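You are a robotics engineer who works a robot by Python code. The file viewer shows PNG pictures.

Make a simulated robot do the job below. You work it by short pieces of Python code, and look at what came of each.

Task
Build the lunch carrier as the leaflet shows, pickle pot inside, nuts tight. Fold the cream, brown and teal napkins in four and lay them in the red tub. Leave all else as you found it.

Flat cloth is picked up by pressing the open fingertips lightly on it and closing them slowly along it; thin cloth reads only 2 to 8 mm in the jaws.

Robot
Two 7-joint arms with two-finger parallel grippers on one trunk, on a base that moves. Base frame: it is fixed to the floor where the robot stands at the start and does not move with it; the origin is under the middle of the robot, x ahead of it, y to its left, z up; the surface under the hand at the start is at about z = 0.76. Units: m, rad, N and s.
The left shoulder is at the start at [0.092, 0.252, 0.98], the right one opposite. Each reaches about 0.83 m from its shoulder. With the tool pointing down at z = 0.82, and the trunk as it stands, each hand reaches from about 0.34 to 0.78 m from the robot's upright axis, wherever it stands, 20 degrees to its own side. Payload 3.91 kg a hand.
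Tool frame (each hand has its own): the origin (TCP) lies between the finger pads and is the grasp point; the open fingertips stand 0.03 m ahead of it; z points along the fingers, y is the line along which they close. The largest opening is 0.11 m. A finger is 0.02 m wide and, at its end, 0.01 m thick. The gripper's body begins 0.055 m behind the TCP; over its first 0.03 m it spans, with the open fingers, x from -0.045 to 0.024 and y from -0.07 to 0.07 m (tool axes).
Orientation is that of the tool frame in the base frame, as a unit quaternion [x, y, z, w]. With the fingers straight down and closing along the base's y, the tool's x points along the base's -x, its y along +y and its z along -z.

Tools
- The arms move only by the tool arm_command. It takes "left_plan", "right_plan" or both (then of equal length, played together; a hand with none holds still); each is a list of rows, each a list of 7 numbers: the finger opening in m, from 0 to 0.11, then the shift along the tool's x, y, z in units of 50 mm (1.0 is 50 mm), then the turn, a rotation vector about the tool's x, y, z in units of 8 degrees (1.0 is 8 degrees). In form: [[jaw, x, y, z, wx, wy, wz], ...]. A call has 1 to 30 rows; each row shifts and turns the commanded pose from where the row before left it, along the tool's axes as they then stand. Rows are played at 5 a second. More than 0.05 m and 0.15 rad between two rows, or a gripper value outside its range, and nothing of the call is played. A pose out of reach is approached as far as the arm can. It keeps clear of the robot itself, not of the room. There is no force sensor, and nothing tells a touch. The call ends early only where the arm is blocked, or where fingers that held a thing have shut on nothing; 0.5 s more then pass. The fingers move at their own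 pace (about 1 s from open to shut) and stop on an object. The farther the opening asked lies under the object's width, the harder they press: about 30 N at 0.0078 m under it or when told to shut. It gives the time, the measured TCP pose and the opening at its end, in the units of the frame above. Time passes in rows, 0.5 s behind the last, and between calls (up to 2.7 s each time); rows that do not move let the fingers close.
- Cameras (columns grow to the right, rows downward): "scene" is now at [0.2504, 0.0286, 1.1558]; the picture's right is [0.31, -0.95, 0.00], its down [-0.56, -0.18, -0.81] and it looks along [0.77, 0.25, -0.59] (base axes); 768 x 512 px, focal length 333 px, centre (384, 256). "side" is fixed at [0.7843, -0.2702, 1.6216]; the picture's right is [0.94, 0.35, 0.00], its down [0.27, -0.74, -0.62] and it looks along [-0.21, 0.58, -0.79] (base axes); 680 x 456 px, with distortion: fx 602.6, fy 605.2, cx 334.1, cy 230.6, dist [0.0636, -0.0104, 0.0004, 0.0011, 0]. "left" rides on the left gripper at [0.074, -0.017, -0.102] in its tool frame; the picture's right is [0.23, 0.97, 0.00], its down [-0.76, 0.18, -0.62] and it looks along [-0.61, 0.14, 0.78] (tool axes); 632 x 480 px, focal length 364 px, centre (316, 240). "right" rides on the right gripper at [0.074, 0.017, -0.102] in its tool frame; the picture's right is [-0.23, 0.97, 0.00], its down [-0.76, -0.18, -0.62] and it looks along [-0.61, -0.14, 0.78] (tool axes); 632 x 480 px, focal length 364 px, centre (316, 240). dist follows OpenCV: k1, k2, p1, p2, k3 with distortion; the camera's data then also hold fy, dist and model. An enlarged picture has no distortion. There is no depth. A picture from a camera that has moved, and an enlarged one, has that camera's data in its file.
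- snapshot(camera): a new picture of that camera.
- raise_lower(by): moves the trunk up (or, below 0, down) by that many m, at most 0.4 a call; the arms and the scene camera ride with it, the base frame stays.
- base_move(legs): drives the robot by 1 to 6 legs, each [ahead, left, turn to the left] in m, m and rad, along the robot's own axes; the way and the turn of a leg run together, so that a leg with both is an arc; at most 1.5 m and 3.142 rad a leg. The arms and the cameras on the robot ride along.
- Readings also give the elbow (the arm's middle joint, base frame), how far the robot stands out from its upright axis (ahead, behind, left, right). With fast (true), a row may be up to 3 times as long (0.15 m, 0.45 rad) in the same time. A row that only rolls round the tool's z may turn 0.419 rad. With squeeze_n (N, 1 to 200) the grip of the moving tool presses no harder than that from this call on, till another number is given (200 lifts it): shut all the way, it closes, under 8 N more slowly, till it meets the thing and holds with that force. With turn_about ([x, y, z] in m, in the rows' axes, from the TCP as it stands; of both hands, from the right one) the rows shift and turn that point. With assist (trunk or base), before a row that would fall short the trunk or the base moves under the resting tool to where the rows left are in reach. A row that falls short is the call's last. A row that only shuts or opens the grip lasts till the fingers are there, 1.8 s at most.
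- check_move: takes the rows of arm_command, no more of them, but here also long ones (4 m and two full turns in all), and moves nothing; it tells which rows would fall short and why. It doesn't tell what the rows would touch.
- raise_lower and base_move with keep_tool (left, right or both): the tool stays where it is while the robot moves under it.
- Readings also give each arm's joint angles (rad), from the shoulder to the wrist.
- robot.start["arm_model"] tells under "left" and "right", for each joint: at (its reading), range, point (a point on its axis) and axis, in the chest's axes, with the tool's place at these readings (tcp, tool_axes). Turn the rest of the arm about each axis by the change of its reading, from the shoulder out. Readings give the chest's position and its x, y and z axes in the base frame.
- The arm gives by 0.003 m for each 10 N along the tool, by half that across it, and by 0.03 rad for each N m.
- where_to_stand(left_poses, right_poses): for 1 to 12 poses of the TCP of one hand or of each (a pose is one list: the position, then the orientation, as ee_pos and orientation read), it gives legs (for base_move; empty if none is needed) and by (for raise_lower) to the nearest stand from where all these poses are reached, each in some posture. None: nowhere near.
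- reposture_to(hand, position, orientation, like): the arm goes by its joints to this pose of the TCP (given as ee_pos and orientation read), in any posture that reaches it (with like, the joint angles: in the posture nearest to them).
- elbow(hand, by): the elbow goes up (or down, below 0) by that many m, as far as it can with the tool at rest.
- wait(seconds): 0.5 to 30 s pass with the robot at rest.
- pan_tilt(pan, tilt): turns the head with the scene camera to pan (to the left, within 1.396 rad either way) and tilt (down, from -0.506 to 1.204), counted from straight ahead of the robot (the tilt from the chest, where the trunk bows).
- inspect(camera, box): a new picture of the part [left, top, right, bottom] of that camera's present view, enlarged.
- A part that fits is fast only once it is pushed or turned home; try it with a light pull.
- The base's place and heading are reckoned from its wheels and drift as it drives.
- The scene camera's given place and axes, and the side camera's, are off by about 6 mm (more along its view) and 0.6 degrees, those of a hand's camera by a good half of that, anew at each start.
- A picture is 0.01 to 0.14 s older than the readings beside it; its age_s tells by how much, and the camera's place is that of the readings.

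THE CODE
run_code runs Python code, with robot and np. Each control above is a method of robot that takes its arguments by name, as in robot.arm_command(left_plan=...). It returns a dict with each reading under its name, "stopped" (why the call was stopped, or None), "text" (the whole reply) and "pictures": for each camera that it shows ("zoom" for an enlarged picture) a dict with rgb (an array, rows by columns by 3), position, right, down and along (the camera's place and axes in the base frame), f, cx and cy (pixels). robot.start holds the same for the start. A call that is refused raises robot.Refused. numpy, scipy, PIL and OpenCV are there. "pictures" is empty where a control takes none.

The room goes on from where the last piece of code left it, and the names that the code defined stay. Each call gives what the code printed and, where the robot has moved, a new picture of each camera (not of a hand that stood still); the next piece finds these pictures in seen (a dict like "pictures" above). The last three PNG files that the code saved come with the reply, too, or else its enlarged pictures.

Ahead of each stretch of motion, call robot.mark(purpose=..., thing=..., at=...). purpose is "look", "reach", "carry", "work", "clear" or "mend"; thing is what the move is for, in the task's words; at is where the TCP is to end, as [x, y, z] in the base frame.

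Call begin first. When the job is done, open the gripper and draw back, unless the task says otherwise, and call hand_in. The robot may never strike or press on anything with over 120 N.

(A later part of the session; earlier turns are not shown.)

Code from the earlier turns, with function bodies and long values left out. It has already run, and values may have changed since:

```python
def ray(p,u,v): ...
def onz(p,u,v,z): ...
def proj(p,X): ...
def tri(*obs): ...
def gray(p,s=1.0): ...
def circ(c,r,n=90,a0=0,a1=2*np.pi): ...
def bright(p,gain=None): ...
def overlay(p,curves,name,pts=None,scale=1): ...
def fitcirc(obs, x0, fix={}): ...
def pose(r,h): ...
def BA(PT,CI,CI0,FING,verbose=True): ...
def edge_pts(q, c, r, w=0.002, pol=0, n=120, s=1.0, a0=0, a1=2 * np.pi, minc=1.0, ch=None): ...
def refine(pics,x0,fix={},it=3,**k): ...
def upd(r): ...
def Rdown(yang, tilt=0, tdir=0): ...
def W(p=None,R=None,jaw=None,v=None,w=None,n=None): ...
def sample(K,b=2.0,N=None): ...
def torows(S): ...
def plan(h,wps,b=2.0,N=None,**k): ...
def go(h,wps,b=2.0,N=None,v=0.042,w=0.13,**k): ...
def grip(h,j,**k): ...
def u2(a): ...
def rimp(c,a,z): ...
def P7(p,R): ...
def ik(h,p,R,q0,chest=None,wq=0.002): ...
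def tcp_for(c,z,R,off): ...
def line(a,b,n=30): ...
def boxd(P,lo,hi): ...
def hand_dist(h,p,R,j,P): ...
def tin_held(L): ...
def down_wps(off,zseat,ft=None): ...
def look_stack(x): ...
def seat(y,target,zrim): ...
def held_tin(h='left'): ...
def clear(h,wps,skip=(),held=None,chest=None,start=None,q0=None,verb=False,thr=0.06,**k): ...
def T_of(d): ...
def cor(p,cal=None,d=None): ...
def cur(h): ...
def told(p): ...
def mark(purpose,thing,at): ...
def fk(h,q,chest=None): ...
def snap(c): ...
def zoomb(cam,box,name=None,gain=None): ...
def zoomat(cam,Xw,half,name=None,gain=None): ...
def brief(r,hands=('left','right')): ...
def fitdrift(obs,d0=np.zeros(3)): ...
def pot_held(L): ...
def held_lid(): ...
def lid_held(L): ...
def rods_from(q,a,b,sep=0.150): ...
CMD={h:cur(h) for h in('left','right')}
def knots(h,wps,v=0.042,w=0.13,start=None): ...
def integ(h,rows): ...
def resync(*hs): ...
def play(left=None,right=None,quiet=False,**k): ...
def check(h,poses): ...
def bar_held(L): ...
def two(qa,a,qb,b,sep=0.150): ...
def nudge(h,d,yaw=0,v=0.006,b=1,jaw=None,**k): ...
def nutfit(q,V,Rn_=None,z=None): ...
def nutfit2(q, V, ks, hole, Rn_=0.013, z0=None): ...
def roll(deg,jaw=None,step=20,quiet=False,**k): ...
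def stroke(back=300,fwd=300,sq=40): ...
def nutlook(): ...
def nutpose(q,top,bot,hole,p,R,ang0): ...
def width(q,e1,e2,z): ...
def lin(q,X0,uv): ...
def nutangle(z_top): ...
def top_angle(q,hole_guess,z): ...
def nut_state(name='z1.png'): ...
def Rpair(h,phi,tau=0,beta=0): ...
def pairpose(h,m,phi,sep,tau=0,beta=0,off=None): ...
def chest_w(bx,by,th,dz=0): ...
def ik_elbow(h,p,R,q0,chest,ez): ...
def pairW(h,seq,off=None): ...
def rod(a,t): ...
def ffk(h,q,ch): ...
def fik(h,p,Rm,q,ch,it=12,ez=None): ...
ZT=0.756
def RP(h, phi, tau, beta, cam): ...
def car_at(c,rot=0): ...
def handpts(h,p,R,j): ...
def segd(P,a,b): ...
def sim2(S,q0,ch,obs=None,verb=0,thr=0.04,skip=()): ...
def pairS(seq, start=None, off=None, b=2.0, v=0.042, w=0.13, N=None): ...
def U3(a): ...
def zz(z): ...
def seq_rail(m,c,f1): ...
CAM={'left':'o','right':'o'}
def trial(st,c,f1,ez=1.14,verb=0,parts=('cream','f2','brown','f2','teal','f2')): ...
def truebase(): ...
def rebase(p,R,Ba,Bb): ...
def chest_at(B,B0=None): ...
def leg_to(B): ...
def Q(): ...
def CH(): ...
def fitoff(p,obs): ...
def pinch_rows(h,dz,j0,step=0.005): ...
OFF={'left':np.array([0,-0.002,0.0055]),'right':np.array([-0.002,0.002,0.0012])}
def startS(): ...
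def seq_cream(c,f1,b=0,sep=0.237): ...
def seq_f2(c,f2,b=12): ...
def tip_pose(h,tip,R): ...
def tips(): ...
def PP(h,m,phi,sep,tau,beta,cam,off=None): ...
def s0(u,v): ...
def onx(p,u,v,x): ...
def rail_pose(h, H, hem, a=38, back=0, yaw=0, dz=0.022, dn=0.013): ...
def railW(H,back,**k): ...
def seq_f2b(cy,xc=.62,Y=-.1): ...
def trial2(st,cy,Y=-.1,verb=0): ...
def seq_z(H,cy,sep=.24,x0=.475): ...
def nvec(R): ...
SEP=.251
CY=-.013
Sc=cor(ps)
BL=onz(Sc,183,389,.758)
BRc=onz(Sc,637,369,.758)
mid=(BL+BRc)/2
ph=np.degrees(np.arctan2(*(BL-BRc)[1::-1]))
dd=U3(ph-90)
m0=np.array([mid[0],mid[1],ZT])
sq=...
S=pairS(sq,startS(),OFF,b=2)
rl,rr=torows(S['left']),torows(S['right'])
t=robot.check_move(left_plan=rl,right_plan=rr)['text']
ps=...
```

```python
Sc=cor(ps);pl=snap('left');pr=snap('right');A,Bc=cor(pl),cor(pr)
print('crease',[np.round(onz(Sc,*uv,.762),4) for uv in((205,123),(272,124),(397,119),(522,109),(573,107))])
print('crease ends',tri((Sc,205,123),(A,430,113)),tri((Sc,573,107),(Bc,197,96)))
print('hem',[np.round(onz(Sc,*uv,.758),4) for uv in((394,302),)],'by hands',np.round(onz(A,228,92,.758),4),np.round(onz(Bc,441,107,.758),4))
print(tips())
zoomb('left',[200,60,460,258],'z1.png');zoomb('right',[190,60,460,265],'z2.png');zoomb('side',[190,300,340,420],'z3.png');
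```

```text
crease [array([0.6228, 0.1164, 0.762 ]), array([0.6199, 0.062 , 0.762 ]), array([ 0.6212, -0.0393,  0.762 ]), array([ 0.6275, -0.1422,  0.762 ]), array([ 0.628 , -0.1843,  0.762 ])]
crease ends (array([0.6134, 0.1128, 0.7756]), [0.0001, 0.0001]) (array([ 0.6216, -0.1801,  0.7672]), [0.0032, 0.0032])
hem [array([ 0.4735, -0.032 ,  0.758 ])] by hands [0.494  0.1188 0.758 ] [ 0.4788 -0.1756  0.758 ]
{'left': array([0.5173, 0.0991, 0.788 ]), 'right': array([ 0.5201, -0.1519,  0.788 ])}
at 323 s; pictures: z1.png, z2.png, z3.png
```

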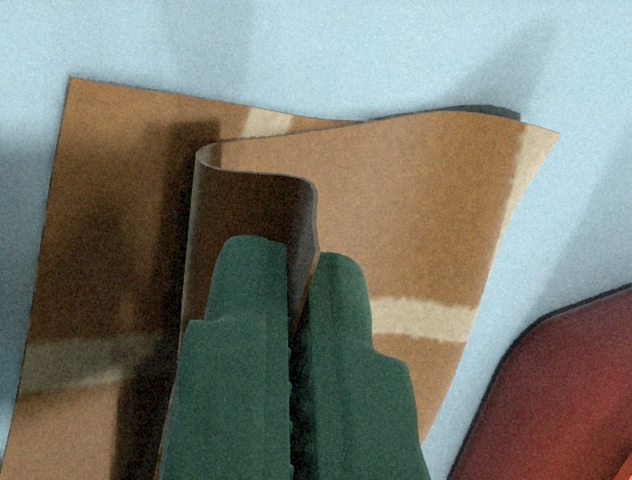

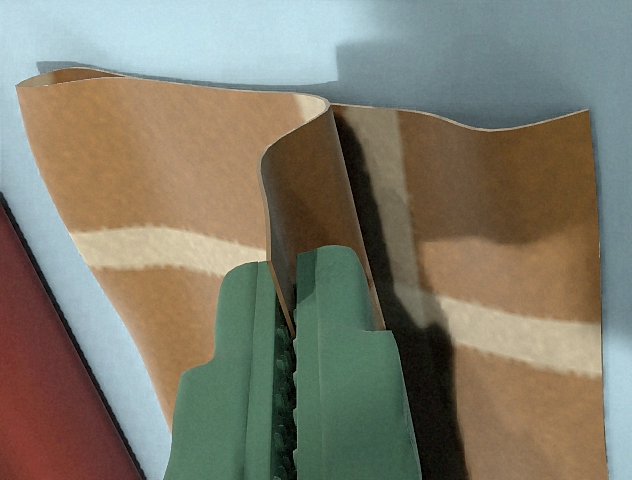

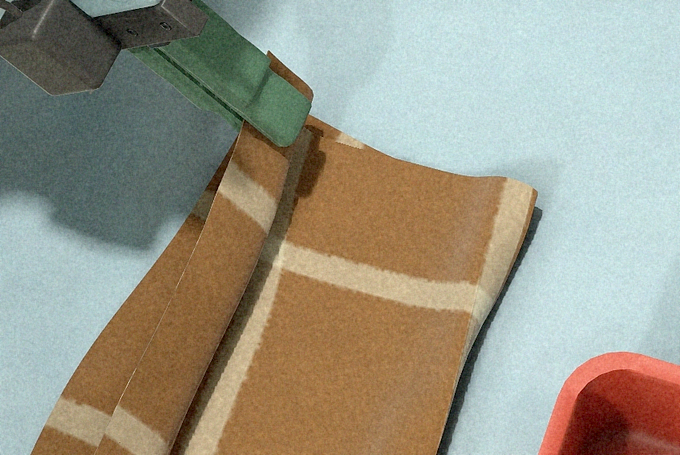

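```python
sq=[(m0+dd*.06+zz(.065),ph,SEP,33,0,dict(v=.022)),(m0+dd*.125+zz(.108),ph-1,SEP,24,0,dict(v=.024)),(m0+dd*.10+zz(.088),ph-1.5,SEP,28,0,dict(v=.018)),(m0+dd*.055+zz(.046),ph-1,SEP,37,0,dict(v=.02)),(m0+dd*.027+zz(.026),ph,SEP,42,0,dict(v=.014))]
S=pairS(sq,startS(),OFF,b=1.5);q=sim2(S,Q(),CH(),thr=0.05)
rl,rr=torows(S['left']),torows(S['right'])
mark('mend','brown napkin',S['left'][-1][0])
r=play(left=rl,right=rr)
ps=zoomb('scene',[220,260,540,473],'z3.png');zoomb('left',[200,60,460,258],'z1.png');zoomb('right',[190,60,460,265],'z2.png');
```

```text
15 rows {'l:table': (0.048, 15, ''), 'r:table': (0.044, 15, '')}
t=326.6 stopped=None
 left p=[0.4924 0.0969 0.8097] yang=0.4 z=[ 0.669  0.006 -0.743] w=0.0018
   q=[2.002, 0.412, -2.203, 2.189, 0.415, -1.382, 0.527] elbow=[0.407, 0.3599, 1.1069]
 right p=[ 0.4931 -0.1509  0.8058] yang=-179.7 z=[ 0.669  0.009 -0.743] w=0.0018
   q=[1.676, 0.689, -1.901, 2.276, 0.262, -1.525, 0.281] elbow=[0.3961, -0.447, 1.0301]
   meas-cmd mm [ 0.2  0.1 -0.1] rot [ 0.001 -0.    -0.003]
   meas-cmd mm [ 0.1 -0.7  0.3] rot [ 0.004 -0.    -0.002]
at 327 s; pictures: scene, right, left, side, z3.png, z1.png, z2.png
```

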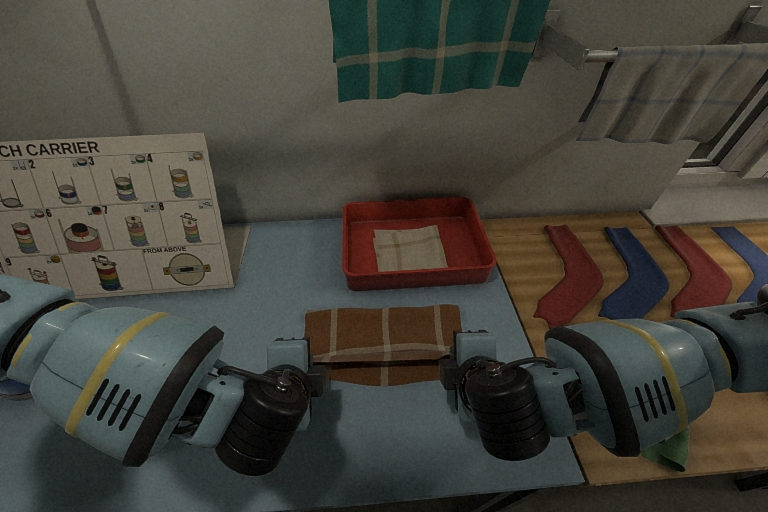

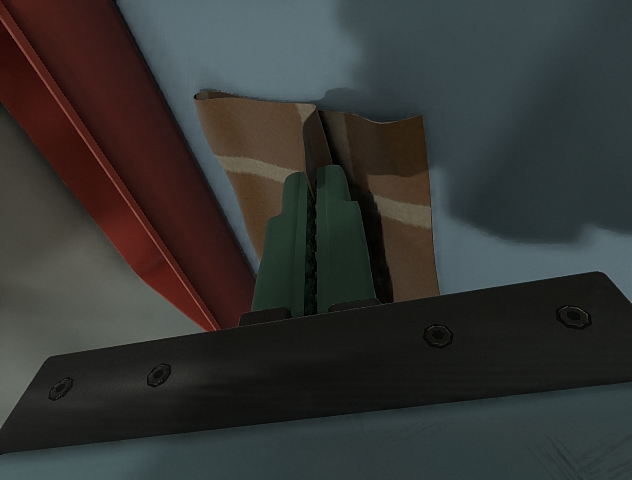

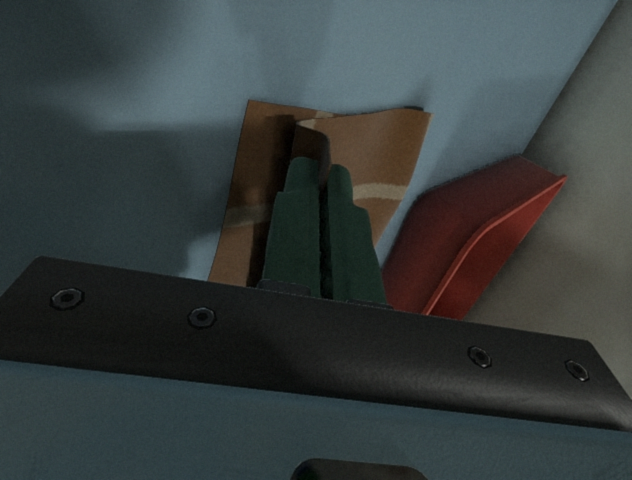

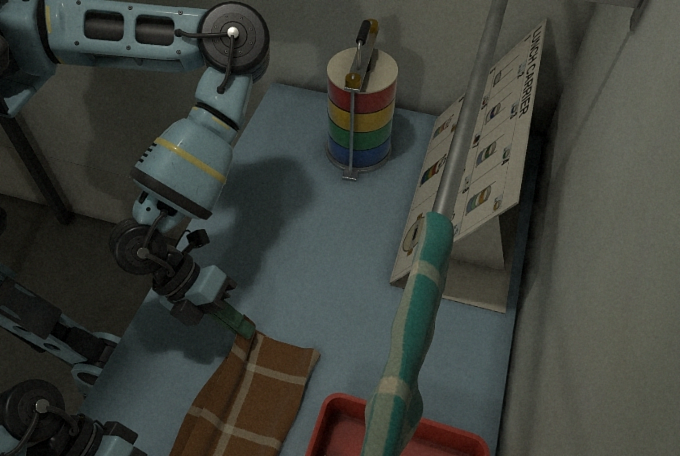

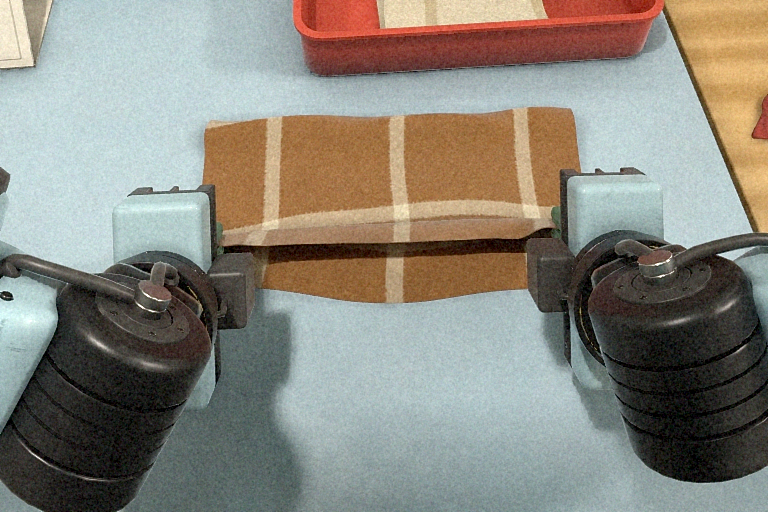

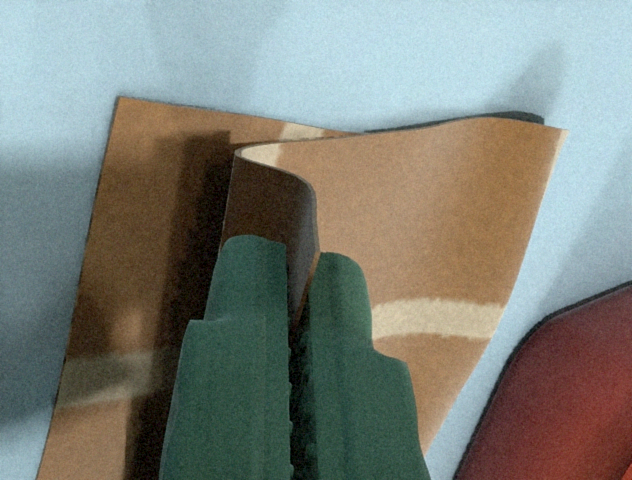

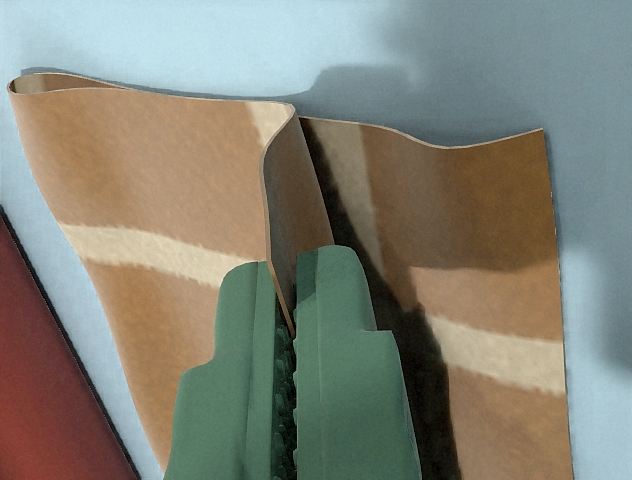

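```python
Sc=cor(ps);a=zoomb('left',[200,60,460,258]);b=zoomb('right',[190,60,460,265]);A,Bc=cor(a),cor(b)
print('top stripe',[np.round(onz(Sc,*uv,.761),4) for uv in((271,224),(402,210),(531,213))])
print('left: bottom corner, bottom stripe, top stripe, kink',[np.round(onz(A,*uv,z),4) for uv,z in(((118,96),.758),((303,127),.758),((262,148),.762),((238,152),.765))])
print('right:',[np.round(onz(Bc,*uv,z),4) for uv,z in(((543,128),.76),((335,122),.758),((266,102),.761),((296,106),.765))])
pd=zoomb('side',[190,300,340,420],'z3.png')
print('crease',[np.round(onz(Sc,*uv,.768),4) for uv in((207,122),(274,117),(397,115),(521,108),(573,109))])
```

```text
top stripe [array([0.5332, 0.0568, 0.761 ]), array([ 0.5411, -0.0403,  0.761 ]), array([ 0.5354, -0.1361,  0.761 ])]
left: bottom corner, bottom stripe, top stripe, kink [array([0.4956, 0.1181, 0.758 ]), array([0.5396, 0.1107, 0.758 ]), array([0.5257, 0.1091, 0.762 ]), array([0.5171, 0.1103, 0.765 ])]
right: [array([ 0.4772, -0.177 ,  0.76  ]), array([ 0.5194, -0.1739,  0.758 ]), array([ 0.5325, -0.178 ,  0.761 ]), array([ 0.521 , -0.1797,  0.765 ])]
crease [array([0.62  , 0.1137, 0.768 ]), array([0.623 , 0.0601, 0.768 ]), array([ 0.6214, -0.0393,  0.768 ]), array([ 0.6247, -0.1405,  0.768 ]), array([ 0.6223, -0.1826,  0.768 ])]
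at 327 s; pictures: z3.png
```

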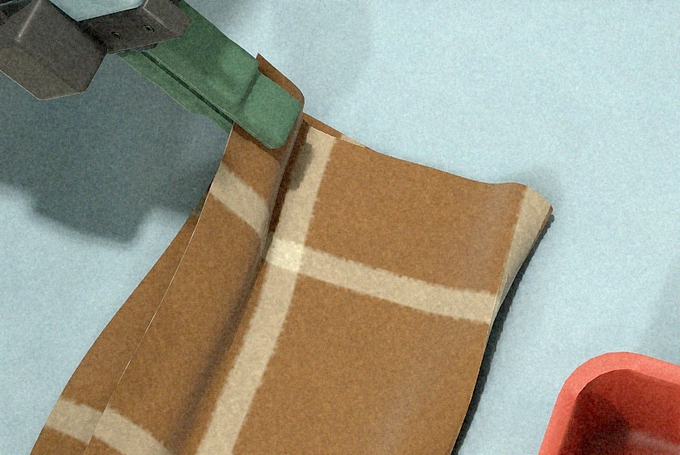

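```python
sq=[(m0+dd*.06+zz(.06),ph-1,SEP,34,0,dict(v=.026)),(m0+dd*.15+zz(.128),ph-6,SEP,20,0,dict(v=.028)),(m0+dd*.115+zz(.093),ph-6,SEP,26,0,dict(v=.02)),(m0+dd*.062+zz(.04),ph-6,SEP,38,0,dict(v=.022)),(m0+dd*.028+zz(.022),ph-2,SEP,44,0,dict(v=.013))]
S=pairS(sq,startS(),OFF,b=1.5);q=sim2(S,Q(),CH(),thr=0.05)
rl,rr=torows(S['left']),torows(S['right'])
mark('mend','brown napkin',S['left'][-1][0])
r=play(left=rl,right=rr)
ps=zoomb('scene',[220,260,540,473],'z3.png');a=zoomb('left',[200,60,460,258],'z1.png');b=zoomb('right',[190,60,460,265],'z2.png');
```

```text
18 rows {'l:table': (0.04, 18, ''), 'r:table': (0.036, 18, '')}
t=330.8 stopped=None
 left p=[0.497  0.0973 0.8045] yang=-1.2 z=[ 0.694 -0.011 -0.72 ] w=0.0018
   q=[1.974, 0.426, -2.203, 2.176, 0.347, -1.379, 0.504] elbow=[0.404, 0.3641, 1.097]
 right p=[ 0.4894 -0.1511  0.8012] yang=178.6 z=[ 0.694 -0.009 -0.72 ] w=0.0018
   q=[1.691, 0.66, -1.957, 2.276, 0.218, -1.564, 0.358] elbow=[0.402, -0.4392, 1.0289]
   meas-cmd mm [ 0.2 -0.2 -0.6] rot [0.002 0.001 0.005]
   meas-cmd mm [ 0.5 -1.6  0.4] rot [0.006 0.001 0.005]
at 331 s; pictures: scene, right, left, side, z3.png, z1.png, z2.png
```

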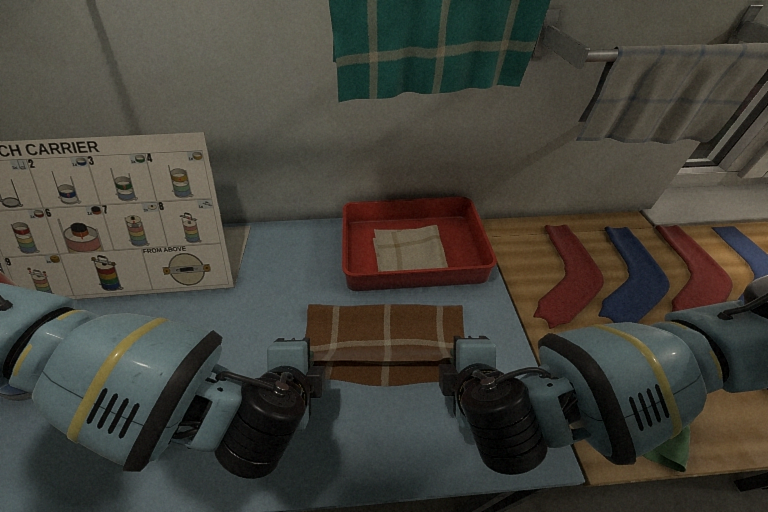

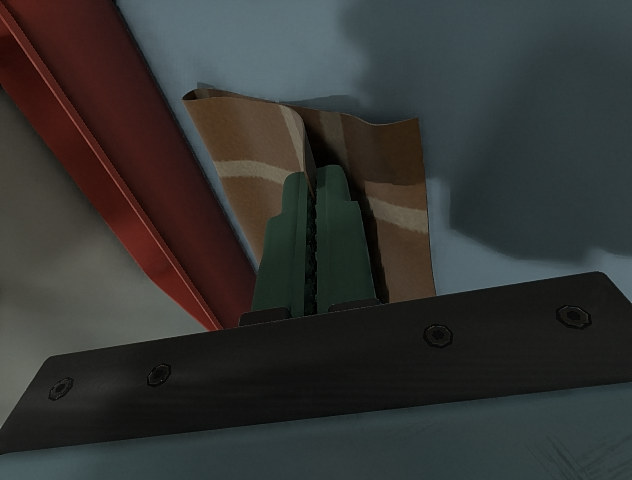

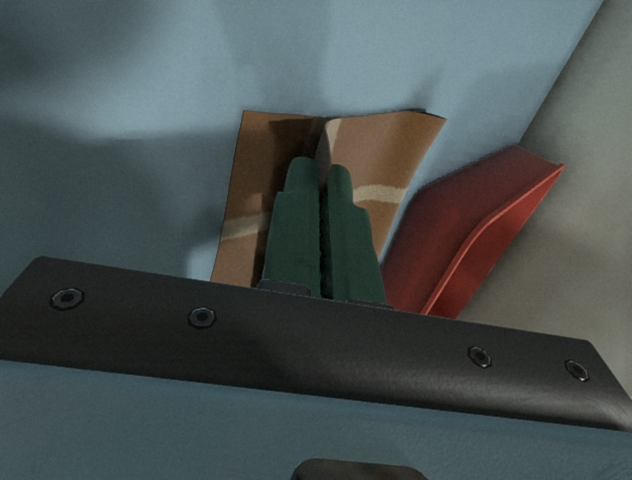

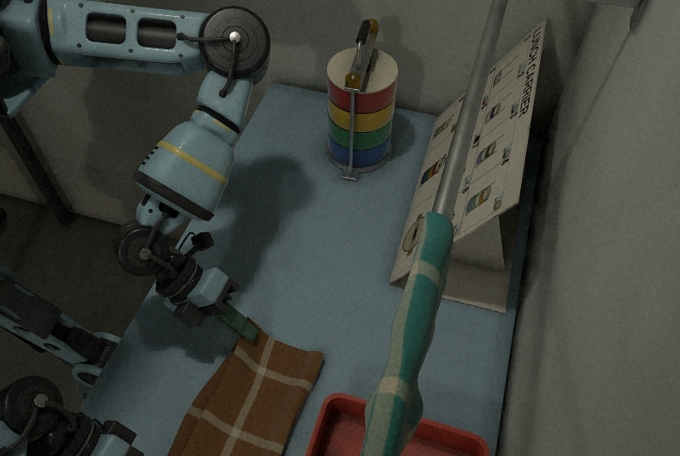

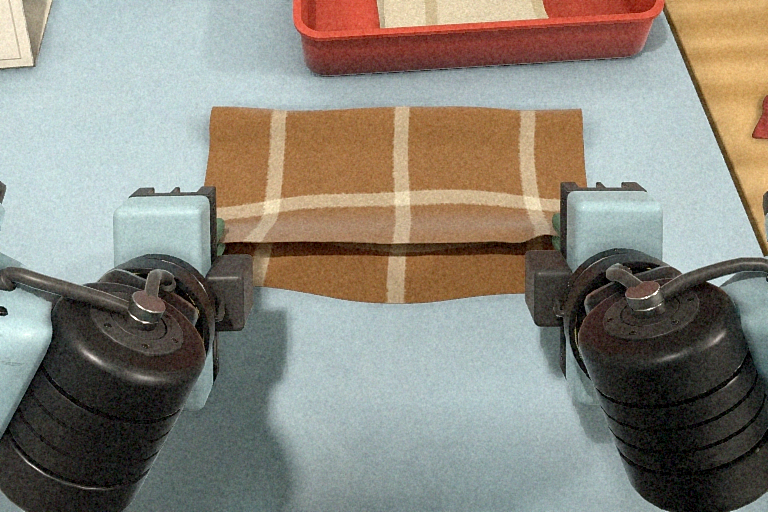

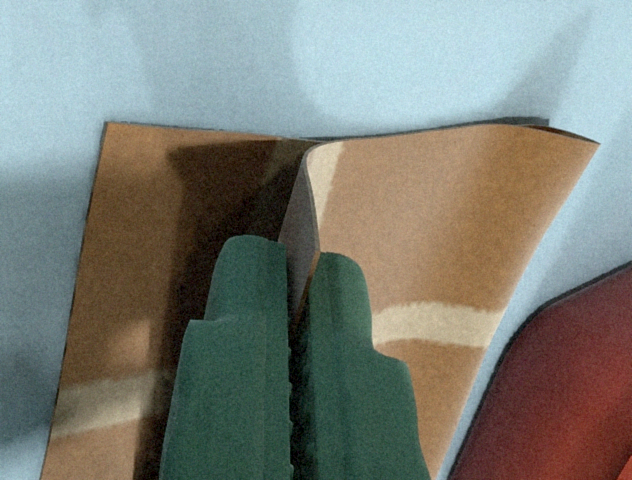

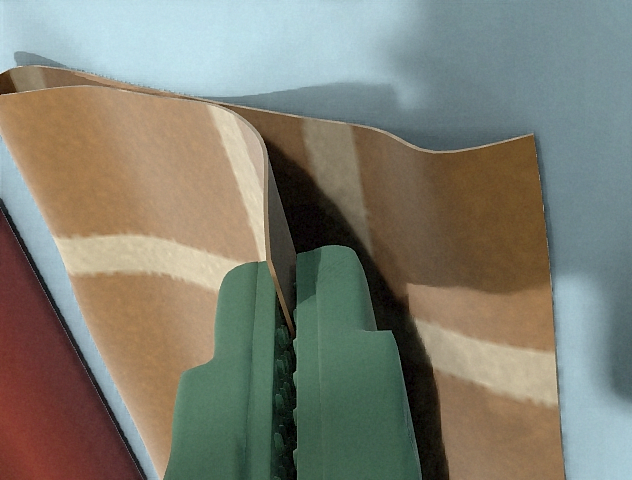

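```python
sq=[(m0+dd*.023+zz(.022),ph-4.3,SEP,44,0,dict(v=.006)),(m0+dd*.022+zz(.024),ph-4.3,SEP,43,0,dict(jaw=.02,n=2)),(m0+dd*.0+zz(.032),ph-3,SEP,35,0,dict(v=.012)),(m0+dd*.0+zz(.07),ph+8,SEP+.02,22,0,dict(v=.022,jaw=.035))]
S=pairS(sq,startS(),OFF,b=1.5);q=sim2(S,Q(),CH(),thr=0.03)
mark('clear','brown napkin',S['left'][-1][0])
r=play(left=torows(S['left']),right=torows(S['right']))
ps=zoomb('scene',[220,260,540,473],'z3.png');
```

```text
10 rows {'rmarg': (0.171, 7, 'j4')}
t=333.5 stopped=None
 left p=[0.4551 0.1035 0.8587] yang=8.7 z=[ 0.374  0.059 -0.926] w=0.0349
   q=[2.129, 0.483, -2.023, 2.258, 0.988, -1.349, 0.426] elbow=[0.3991, 0.3791, 1.1499]
 right p=[ 0.4946 -0.1627  0.8556] yang=-171.2 z=[ 0.369  0.059 -0.928] w=0.0357
   q=[1.894, 0.792, -1.782, 2.272, 0.895, -1.354, -0.073] elbow=[0.3962, -0.4741, 1.092]
   meas-cmd mm [-0.1 -0.  -0.6] rot [ 0.002 -0.004  0.001]
   meas-cmd mm [ 0.6 -2.2  0.6] rot [0.001 0.002 0.004]
at 334 s; pictures: scene, right, left, side, z3.png
```

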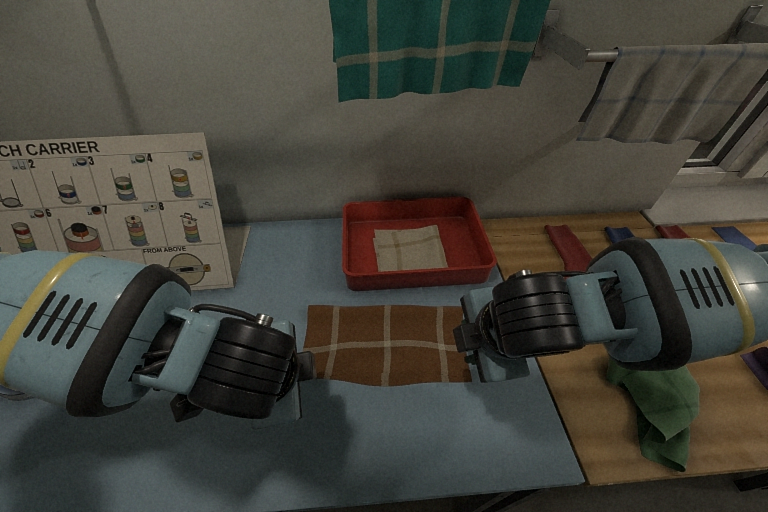

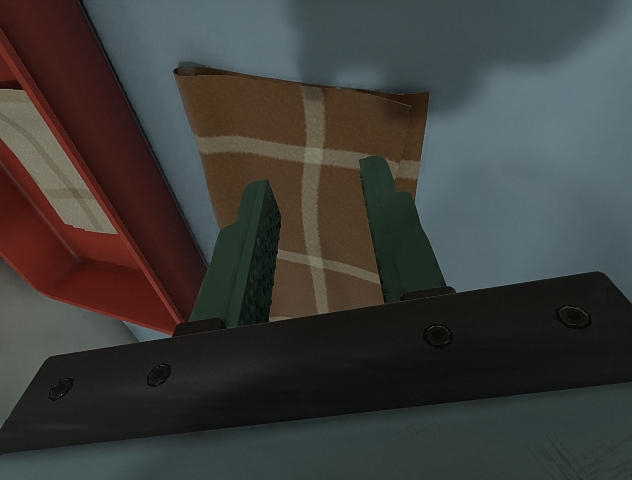

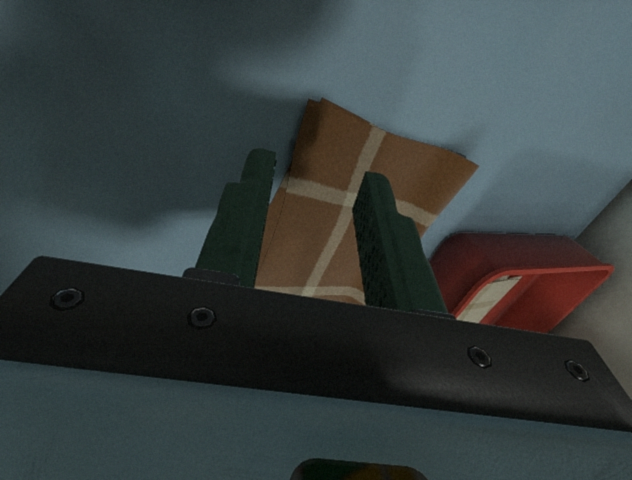

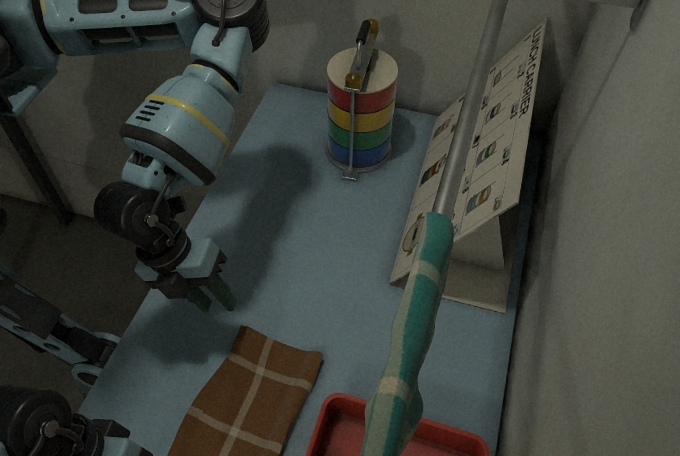

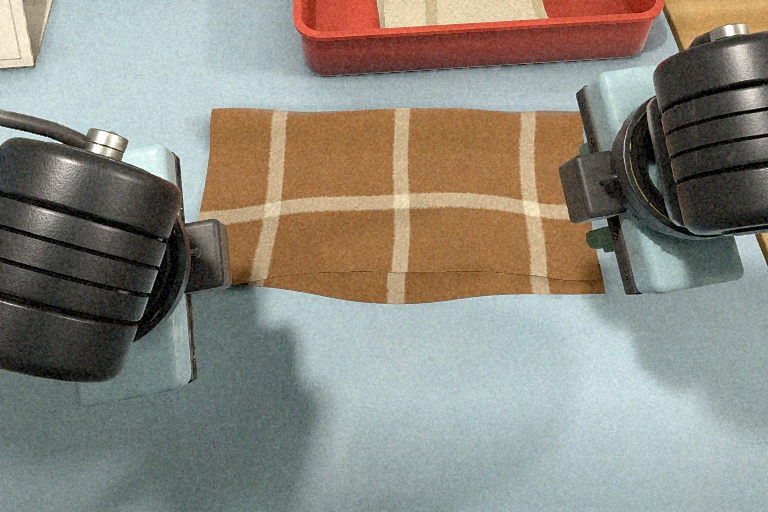

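```python
Sc=cor(ps);pd=zoomb('side',[170,310,340,450],'z1.png');pl=snap('left');pr=snap('right')
for nm,uv,z in(('crL',(211,108),.768),('crM',(402,108),.768),('crR',(582,113),.768),('botR',(604,293),.758),('topR',(600,279),.76),('botM',(396,303),.758),('topM',(397,271),.76),('edgeL',(200,218),.759),('top350',(350,271),.76),('bot350',(350,298),.758),('top450',(450,271),.76),('bot450',(450,301),.758)): print(nm,np.round(onz(Sc,*uv,z),4))
print('crL',tri((Sc,211,108),(cor(pl),478,165)),'crR',tri((Sc,582,113),(cor(pr),174,69)))
print('left corners',np.round(onz(cor(pl),308,100,.758),4),np.round(onz(cor(pl),323,97,.76),4))
```

```text
crL [0.6333 0.1121 0.768 ]
crM [ 0.6279 -0.0435  0.768 ]
crR [ 0.6179 -0.1889  0.768 ]
botR [ 0.4748 -0.1782  0.758 ]
topR [ 0.484 -0.177  0.76 ]
botM [ 0.4727 -0.0334  0.758 ]
topM [ 0.4946 -0.0348  0.76  ]
edgeL [0.5407 0.1103 0.759 ]
top350 [ 0.4957 -0.0016  0.76  ]
bot350 [ 0.4773 -0.0016  0.758 ]
top450 [ 0.4933 -0.0723  0.76  ]
bot450 [ 0.4728 -0.0707  0.758 ]
crL (array([0.6255, 0.1088, 0.7776]), [0.001, 0.001]) crR (array([ 0.6146, -0.1875,  0.7698]), [0.0018, 0.0018])
left corners [0.4877 0.115  0.758 ] [0.4948 0.1193 0.76  ]
at 334 s; pictures: z1.png
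```

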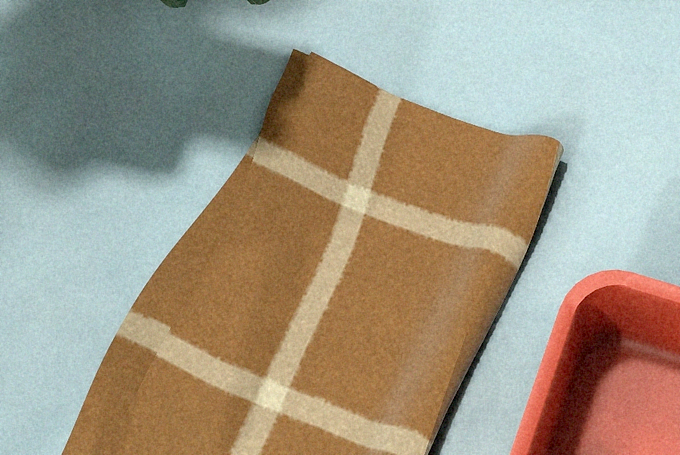

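```python
XB={'botM':onz(Sc,396,303,.758),'topM':onz(Sc,397,271,.76),'c2':onz(Sc,401,201,.76),'c1':onz(Sc,272,209,.76),'c3':onz(Sc,531,210,.76),'b1':onz(Sc,258,287,.758),'b3':onz(Sc,541,294,.758)}
M2=np.array([0.5505,-0.0348,ZT]);F2=176.5;BB=(14,6);SP=.117
sq=[(M2+[-.025,0,.085],140,.21,8,(8,3),dict(jaw=.042)),(M2+zz(.05),170,.135,0,BB,dict(jaw=.046)),(M2+zz(.028),F2,SP,0,BB,dict(v=.014,w=.06))]
S=pairS(sq,startS(),OFF,b=2);q=sim2(S,Q(),CH(),thr=0.04,verb=5)
rl,rr=torows(S['left']),torows(S['right'])
t=robot.check_move(left_plan=rl,right_plan=rr)['text'];print(t)
if 'every row' in t:
    mark('reach','brown napkin',S['left'][-1][0])
    r=play(left=rl,right=rr)
```

```text
0 l [0.46 0.1  0.86] q[ 2.1  0.5 -2.   2.3  1.  -1.3  0.4] el[0.4  0.38 1.15] r [ 0.49 -0.16  0.86] q[ 1.9  0.8 -1.8  2.3  0.9 -1.4 -0.1] el[ 0.4  -0.47  1.09]
5 l [0.44 0.05 0.87] q[ 2.   0.4 -1.9  2.2  1.2 -1.4  0.9] el[0.42 0.34 1.13] r [ 0.57 -0.12  0.87] q[ 2.   0.6 -1.8  1.9  1.3 -1.2 -0.9] el[ 0.43 -0.43  1.12]
10 l [ 0.47 -0.01  0.85] q[ 1.9  0.2 -1.8  2.   1.1 -1.4  1.4] el[0.43 0.3  1.09] r [ 0.61 -0.06  0.85] q[ 2.   0.3 -1.7  1.3  1.6 -1.3 -1.7] el[ 0.46 -0.33  1.1 ]
14 l [ 0.48 -0.03  0.82] q[ 1.8  0.2 -1.8  1.8  1.1 -1.4  1.6] el[0.43 0.27 1.06] r [ 0.61 -0.04  0.82] q[ 1.9  0.2 -1.8  1.2  1.6 -1.4 -2. ] el[ 0.46 -0.28  1.08]
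14 rows {'r:tub': (0.027, 9, 'f')}
every row is in reach
t=336.7 stopped=None
 left p=[ 0.4852 -0.0327  0.818 ] yang=86.5 z=[ 0.246 -0.012 -0.969] w=0.0439
   q=[1.836, 0.159, -1.766, 1.803, 1.068, -1.408, 1.604] elbow=[0.424, 0.2731, 1.0618]
 right p=[ 0.6103 -0.0378  0.8151] yang=-93.7 z=[-0.106  0.007 -0.994] w=0.0447
   q=[1.902, 0.183, -1.766, 1.18, 1.625, -1.361, -2.025] elbow=[0.4621, -0.2849, 1.0831]
   meas-cmd mm [ 0.3  0.1 -0.6] rot [ 0.003 -0.004 -0.001]
   meas-cmd mm [ 0.3 -1.3  0.1] rot [ 0.001  0.001 -0.003]
at 337 s; pictures: scene, right, left, side
```

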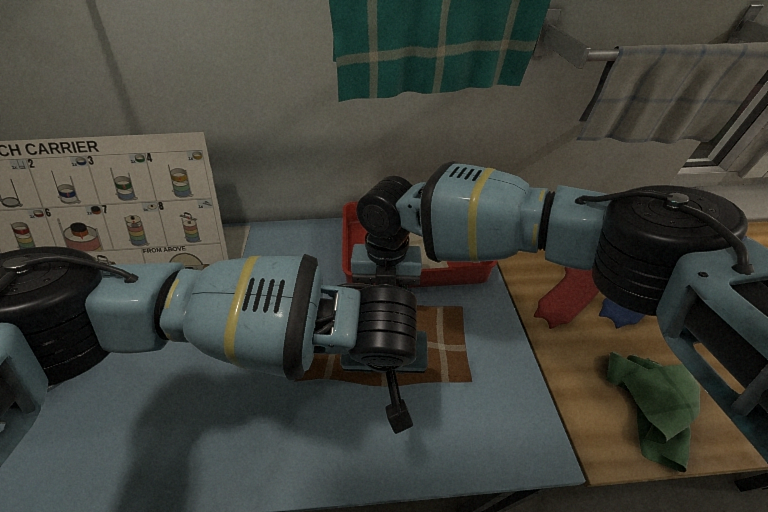

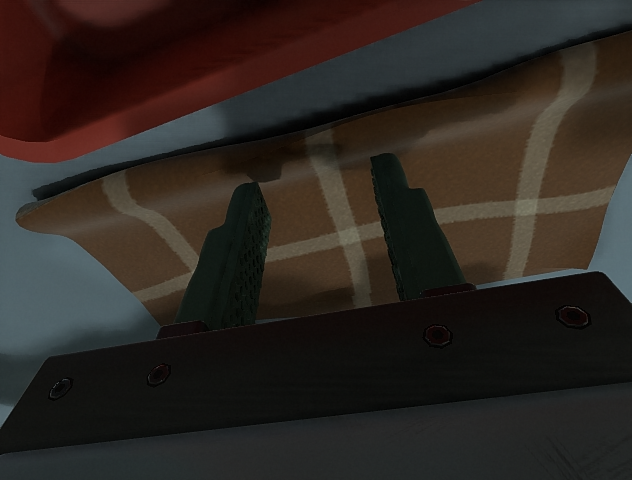

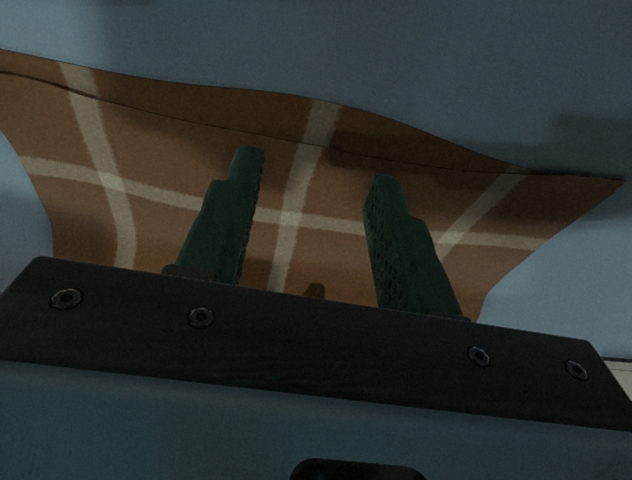

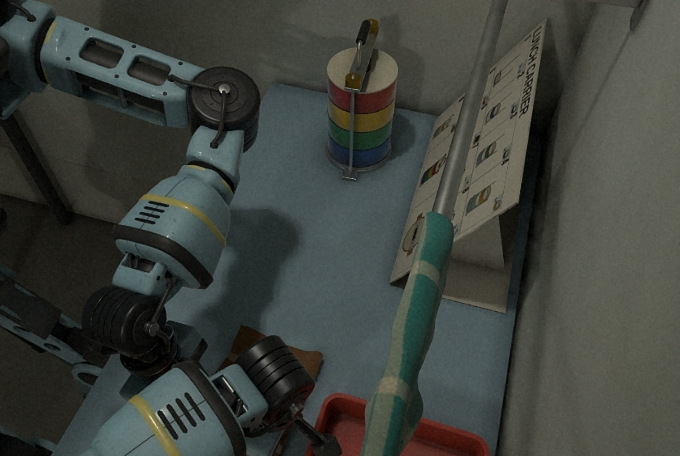

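```python
pl=snap('left');pr=snap('right')
print('left',fitoff(pl,[(XB['botM'],327,101),(XB['topM'],314,144),(XB['c2'],290,219),(XB['c3'],112,182),(XB['c1'],450,238),(XB['b3'],76,64)]))
print('right',fitoff(pr,[(XB['c2'],349,236),(XB['c3'],526,207),(XB['c1'],197,277)]))
print('crease by right cam',np.round(onz(cor(pr),317,128,.766),4),np.round(onz(cor(pr),317,128,.76),4),'told tips',[np.round(CMD[h][0]+CMD[h][1].apply([0,0,.03]),4) for h in CAM])
print('hems by left cam',[np.round(onz(cor(pl),*uv,.7595),4) for uv in((250,88),(245,130),(400,123),(390,161))])
zoomb('right',[200,80,440,262],'z2.png');
```

```text
left (array([-1.3,  0.5, -0.8]), array([-2. , -0.2, -0.6,  1.1,  0.8,  0.1,  0.4, -1.5,  1.9,  0.4,  0.3,
        0.1]))
right (array([-3.4,  0.4,  0.5]), array([-1.5,  0. ,  1. ,  1.8,  0.5, -2.1]))
crease by right cam [ 0.6245 -0.0435  0.766 ] [ 0.6214 -0.0427  0.76  ] told tips [array([ 0.4921, -0.0332,  0.7895]), array([ 0.6069, -0.0364,  0.7852])]
hems by left cam [array([ 0.4737, -0.0652,  0.7595]), array([ 0.4947, -0.0672,  0.7595]), array([0.4779, 0.0002, 0.7595]), array([0.4989, 0.0026, 0.7595])]
at 337 s; pictures: z2.png
```

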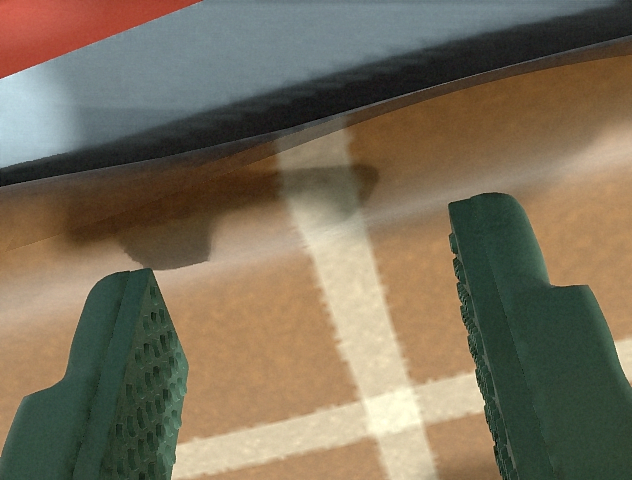

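```python
def toldtip(h,tip): R=CMD[h][1];return np.array(tip)-R.apply([0,0,.03])
tl=toldtip('left',[0.4905,-0.0315,0.7635]);tr=toldtip('right',[0.6135,-0.0385,0.758])
mark('reach','brown napkin',tl)
r=play(left=plan('left',[W(tl+zz(.006),jaw=.046,v=.008),W(tl,v=.003)],b=1,N=6),right=plan('right',[W(tr+zz(.021),jaw=.046,v=.008),W(tr+zz(.006),v=.008),W(tr,v=.003)],b=1,N=6))
zoomb('left',[130,50,510,338],'z1.png');zoomb('right',[130,70,510,358],'z2.png');
```

```text
t=338.4 stopped=None
 left p=[ 0.4835 -0.0315  0.794 ] yang=86.3 z=[ 0.246 -0.014 -0.969] w=0.0439
   q=[1.792, 0.159, -1.792, 1.78, 1.018, -1.377, 1.602] elbow=[0.4199, 0.2731, 1.047]
 right p=[ 0.6173 -0.0399  0.7883] yang=-93.7 z=[-0.106  0.007 -0.994] w=0.0447
   q=[1.852, 0.157, -1.77, 1.098, 1.602, -1.332, -2.073] elbow=[0.459, -0.277, 1.066]
   meas-cmd mm [ 0.2 -0.4  1.4] rot [ 0.001 -0.004 -0.003]
   meas-cmd mm [ 0.7 -1.2  0.5] rot [ 0.001  0.001 -0.003]
at 338 s; pictures: scene, right, left, side, z1.png, z2.png
```

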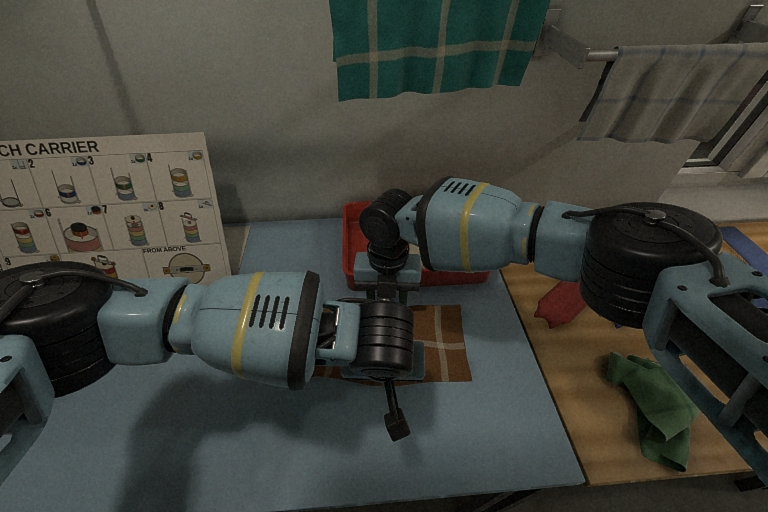

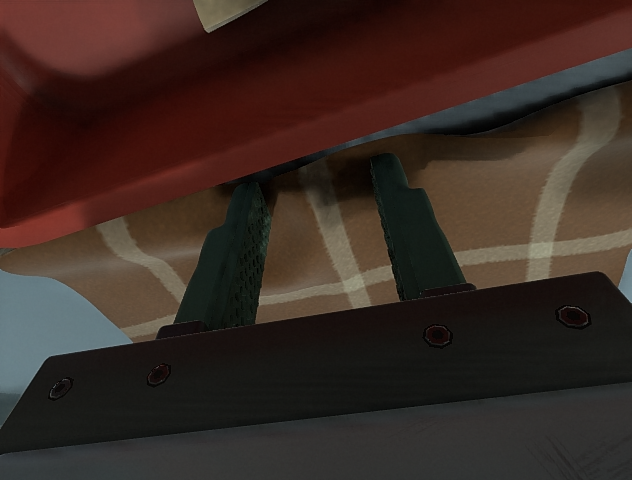

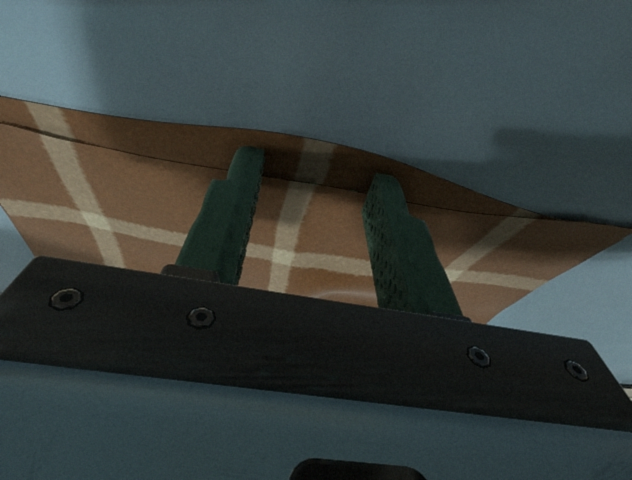

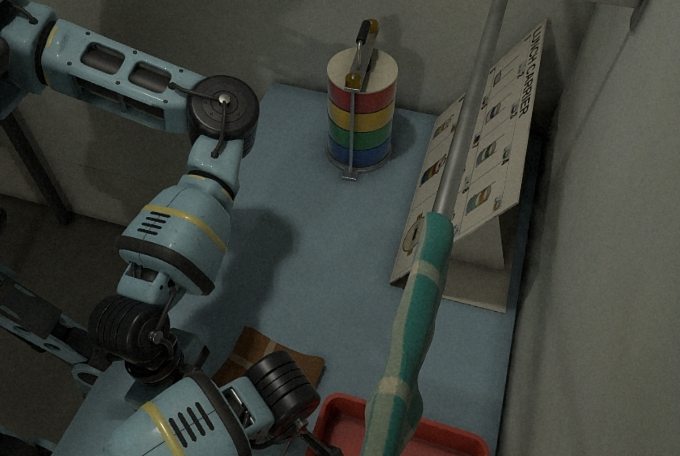

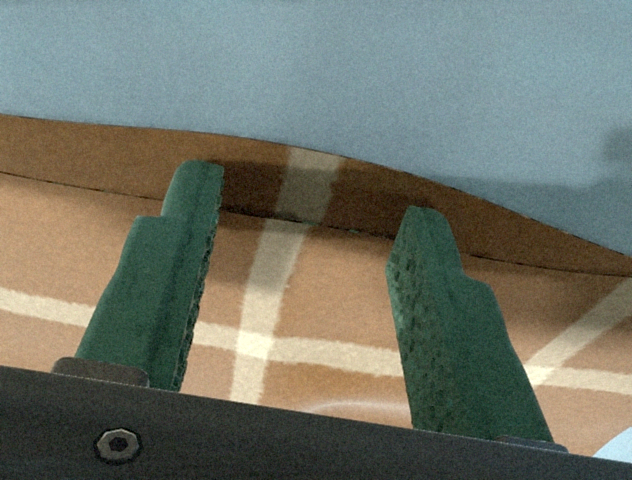

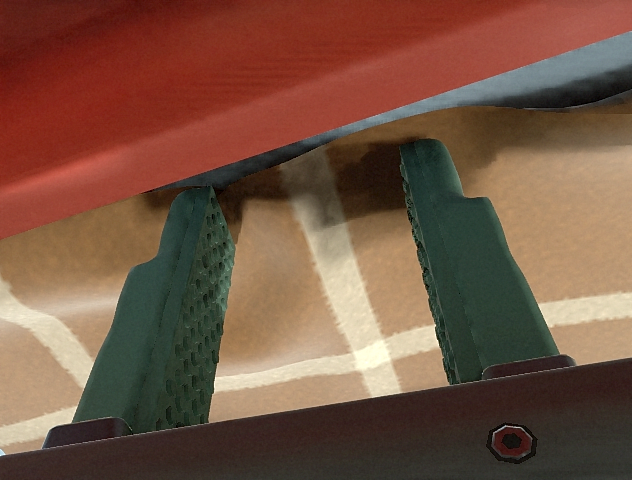

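```python
zoomb('right',[205,150,315,234],'z1.png',gain=3.5);zoomb('right',[335,115,445,199],'z2.png',gain=3.5);
```

```text
at 338 s; pictures: z1.png, z2.png
```

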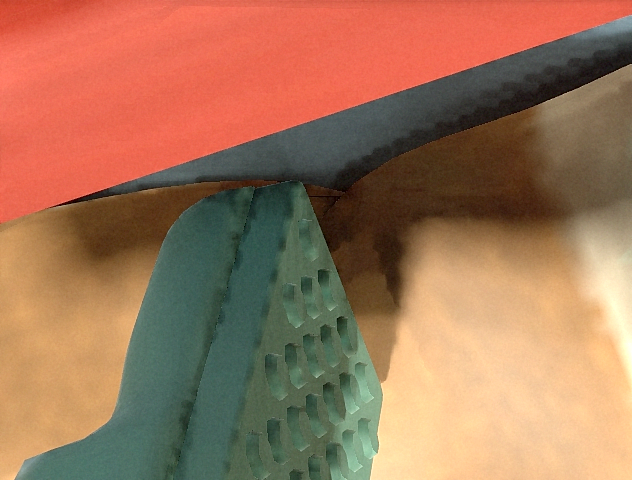

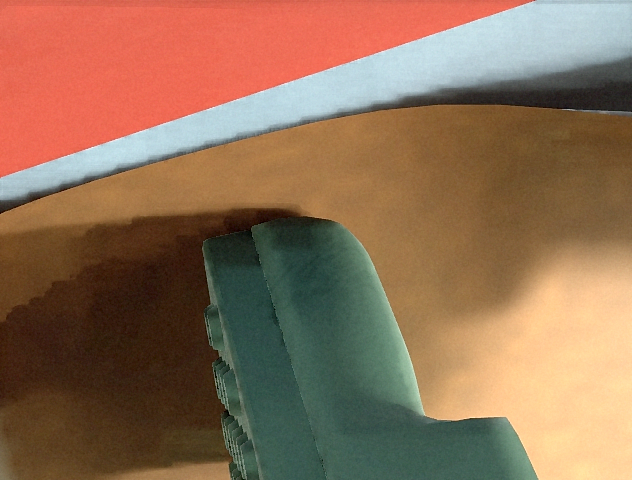

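```python
p,R=CMD['right'];d=R.inv().apply([-0.0025,0,-0.0013])/0.05
rr=[[.046,*map(float,d),0,0,0]]+pinch_rows('right',0,0.046);rl=[[.046,0,0,0,0,0,0]]+pinch_rows('left',0,0.046)
mark('work','brown napkin',CMD['left'][0])
r=play(left=rl,right=rr)
zoomb('left',[130,50,510,338],'z1.png');zoomb('right',[130,70,510,358],'z2.png');
```

```text
t=341.8 stopped=None
 left p=[ 0.4834 -0.0313  0.794 ] yang=86.7 z=[ 0.248 -0.017 -0.969] w=0.0025
   q=[1.791, 0.162, -1.791, 1.782, 1.014, -1.377, 1.609] elbow=[0.4201, 0.274, 1.0461]
 right p=[ 0.6146 -0.0406  0.7881] yang=-93.3 z=[-0.106  0.007 -0.994] w=0.0000
   q=[1.85, 0.164, -1.77, 1.115, 1.595, -1.332, -2.068] elbow=[0.4591, -0.2789, 1.0658]
   meas-cmd mm [ 0.1 -0.2  1.4] rot [-0.003 -0.006  0.003]
   meas-cmd mm [ 0.5 -1.9  1.6] rot [0.001 0.001 0.003]
at 342 s; pictures: scene, right, left, side, z1.png, z2.png
```

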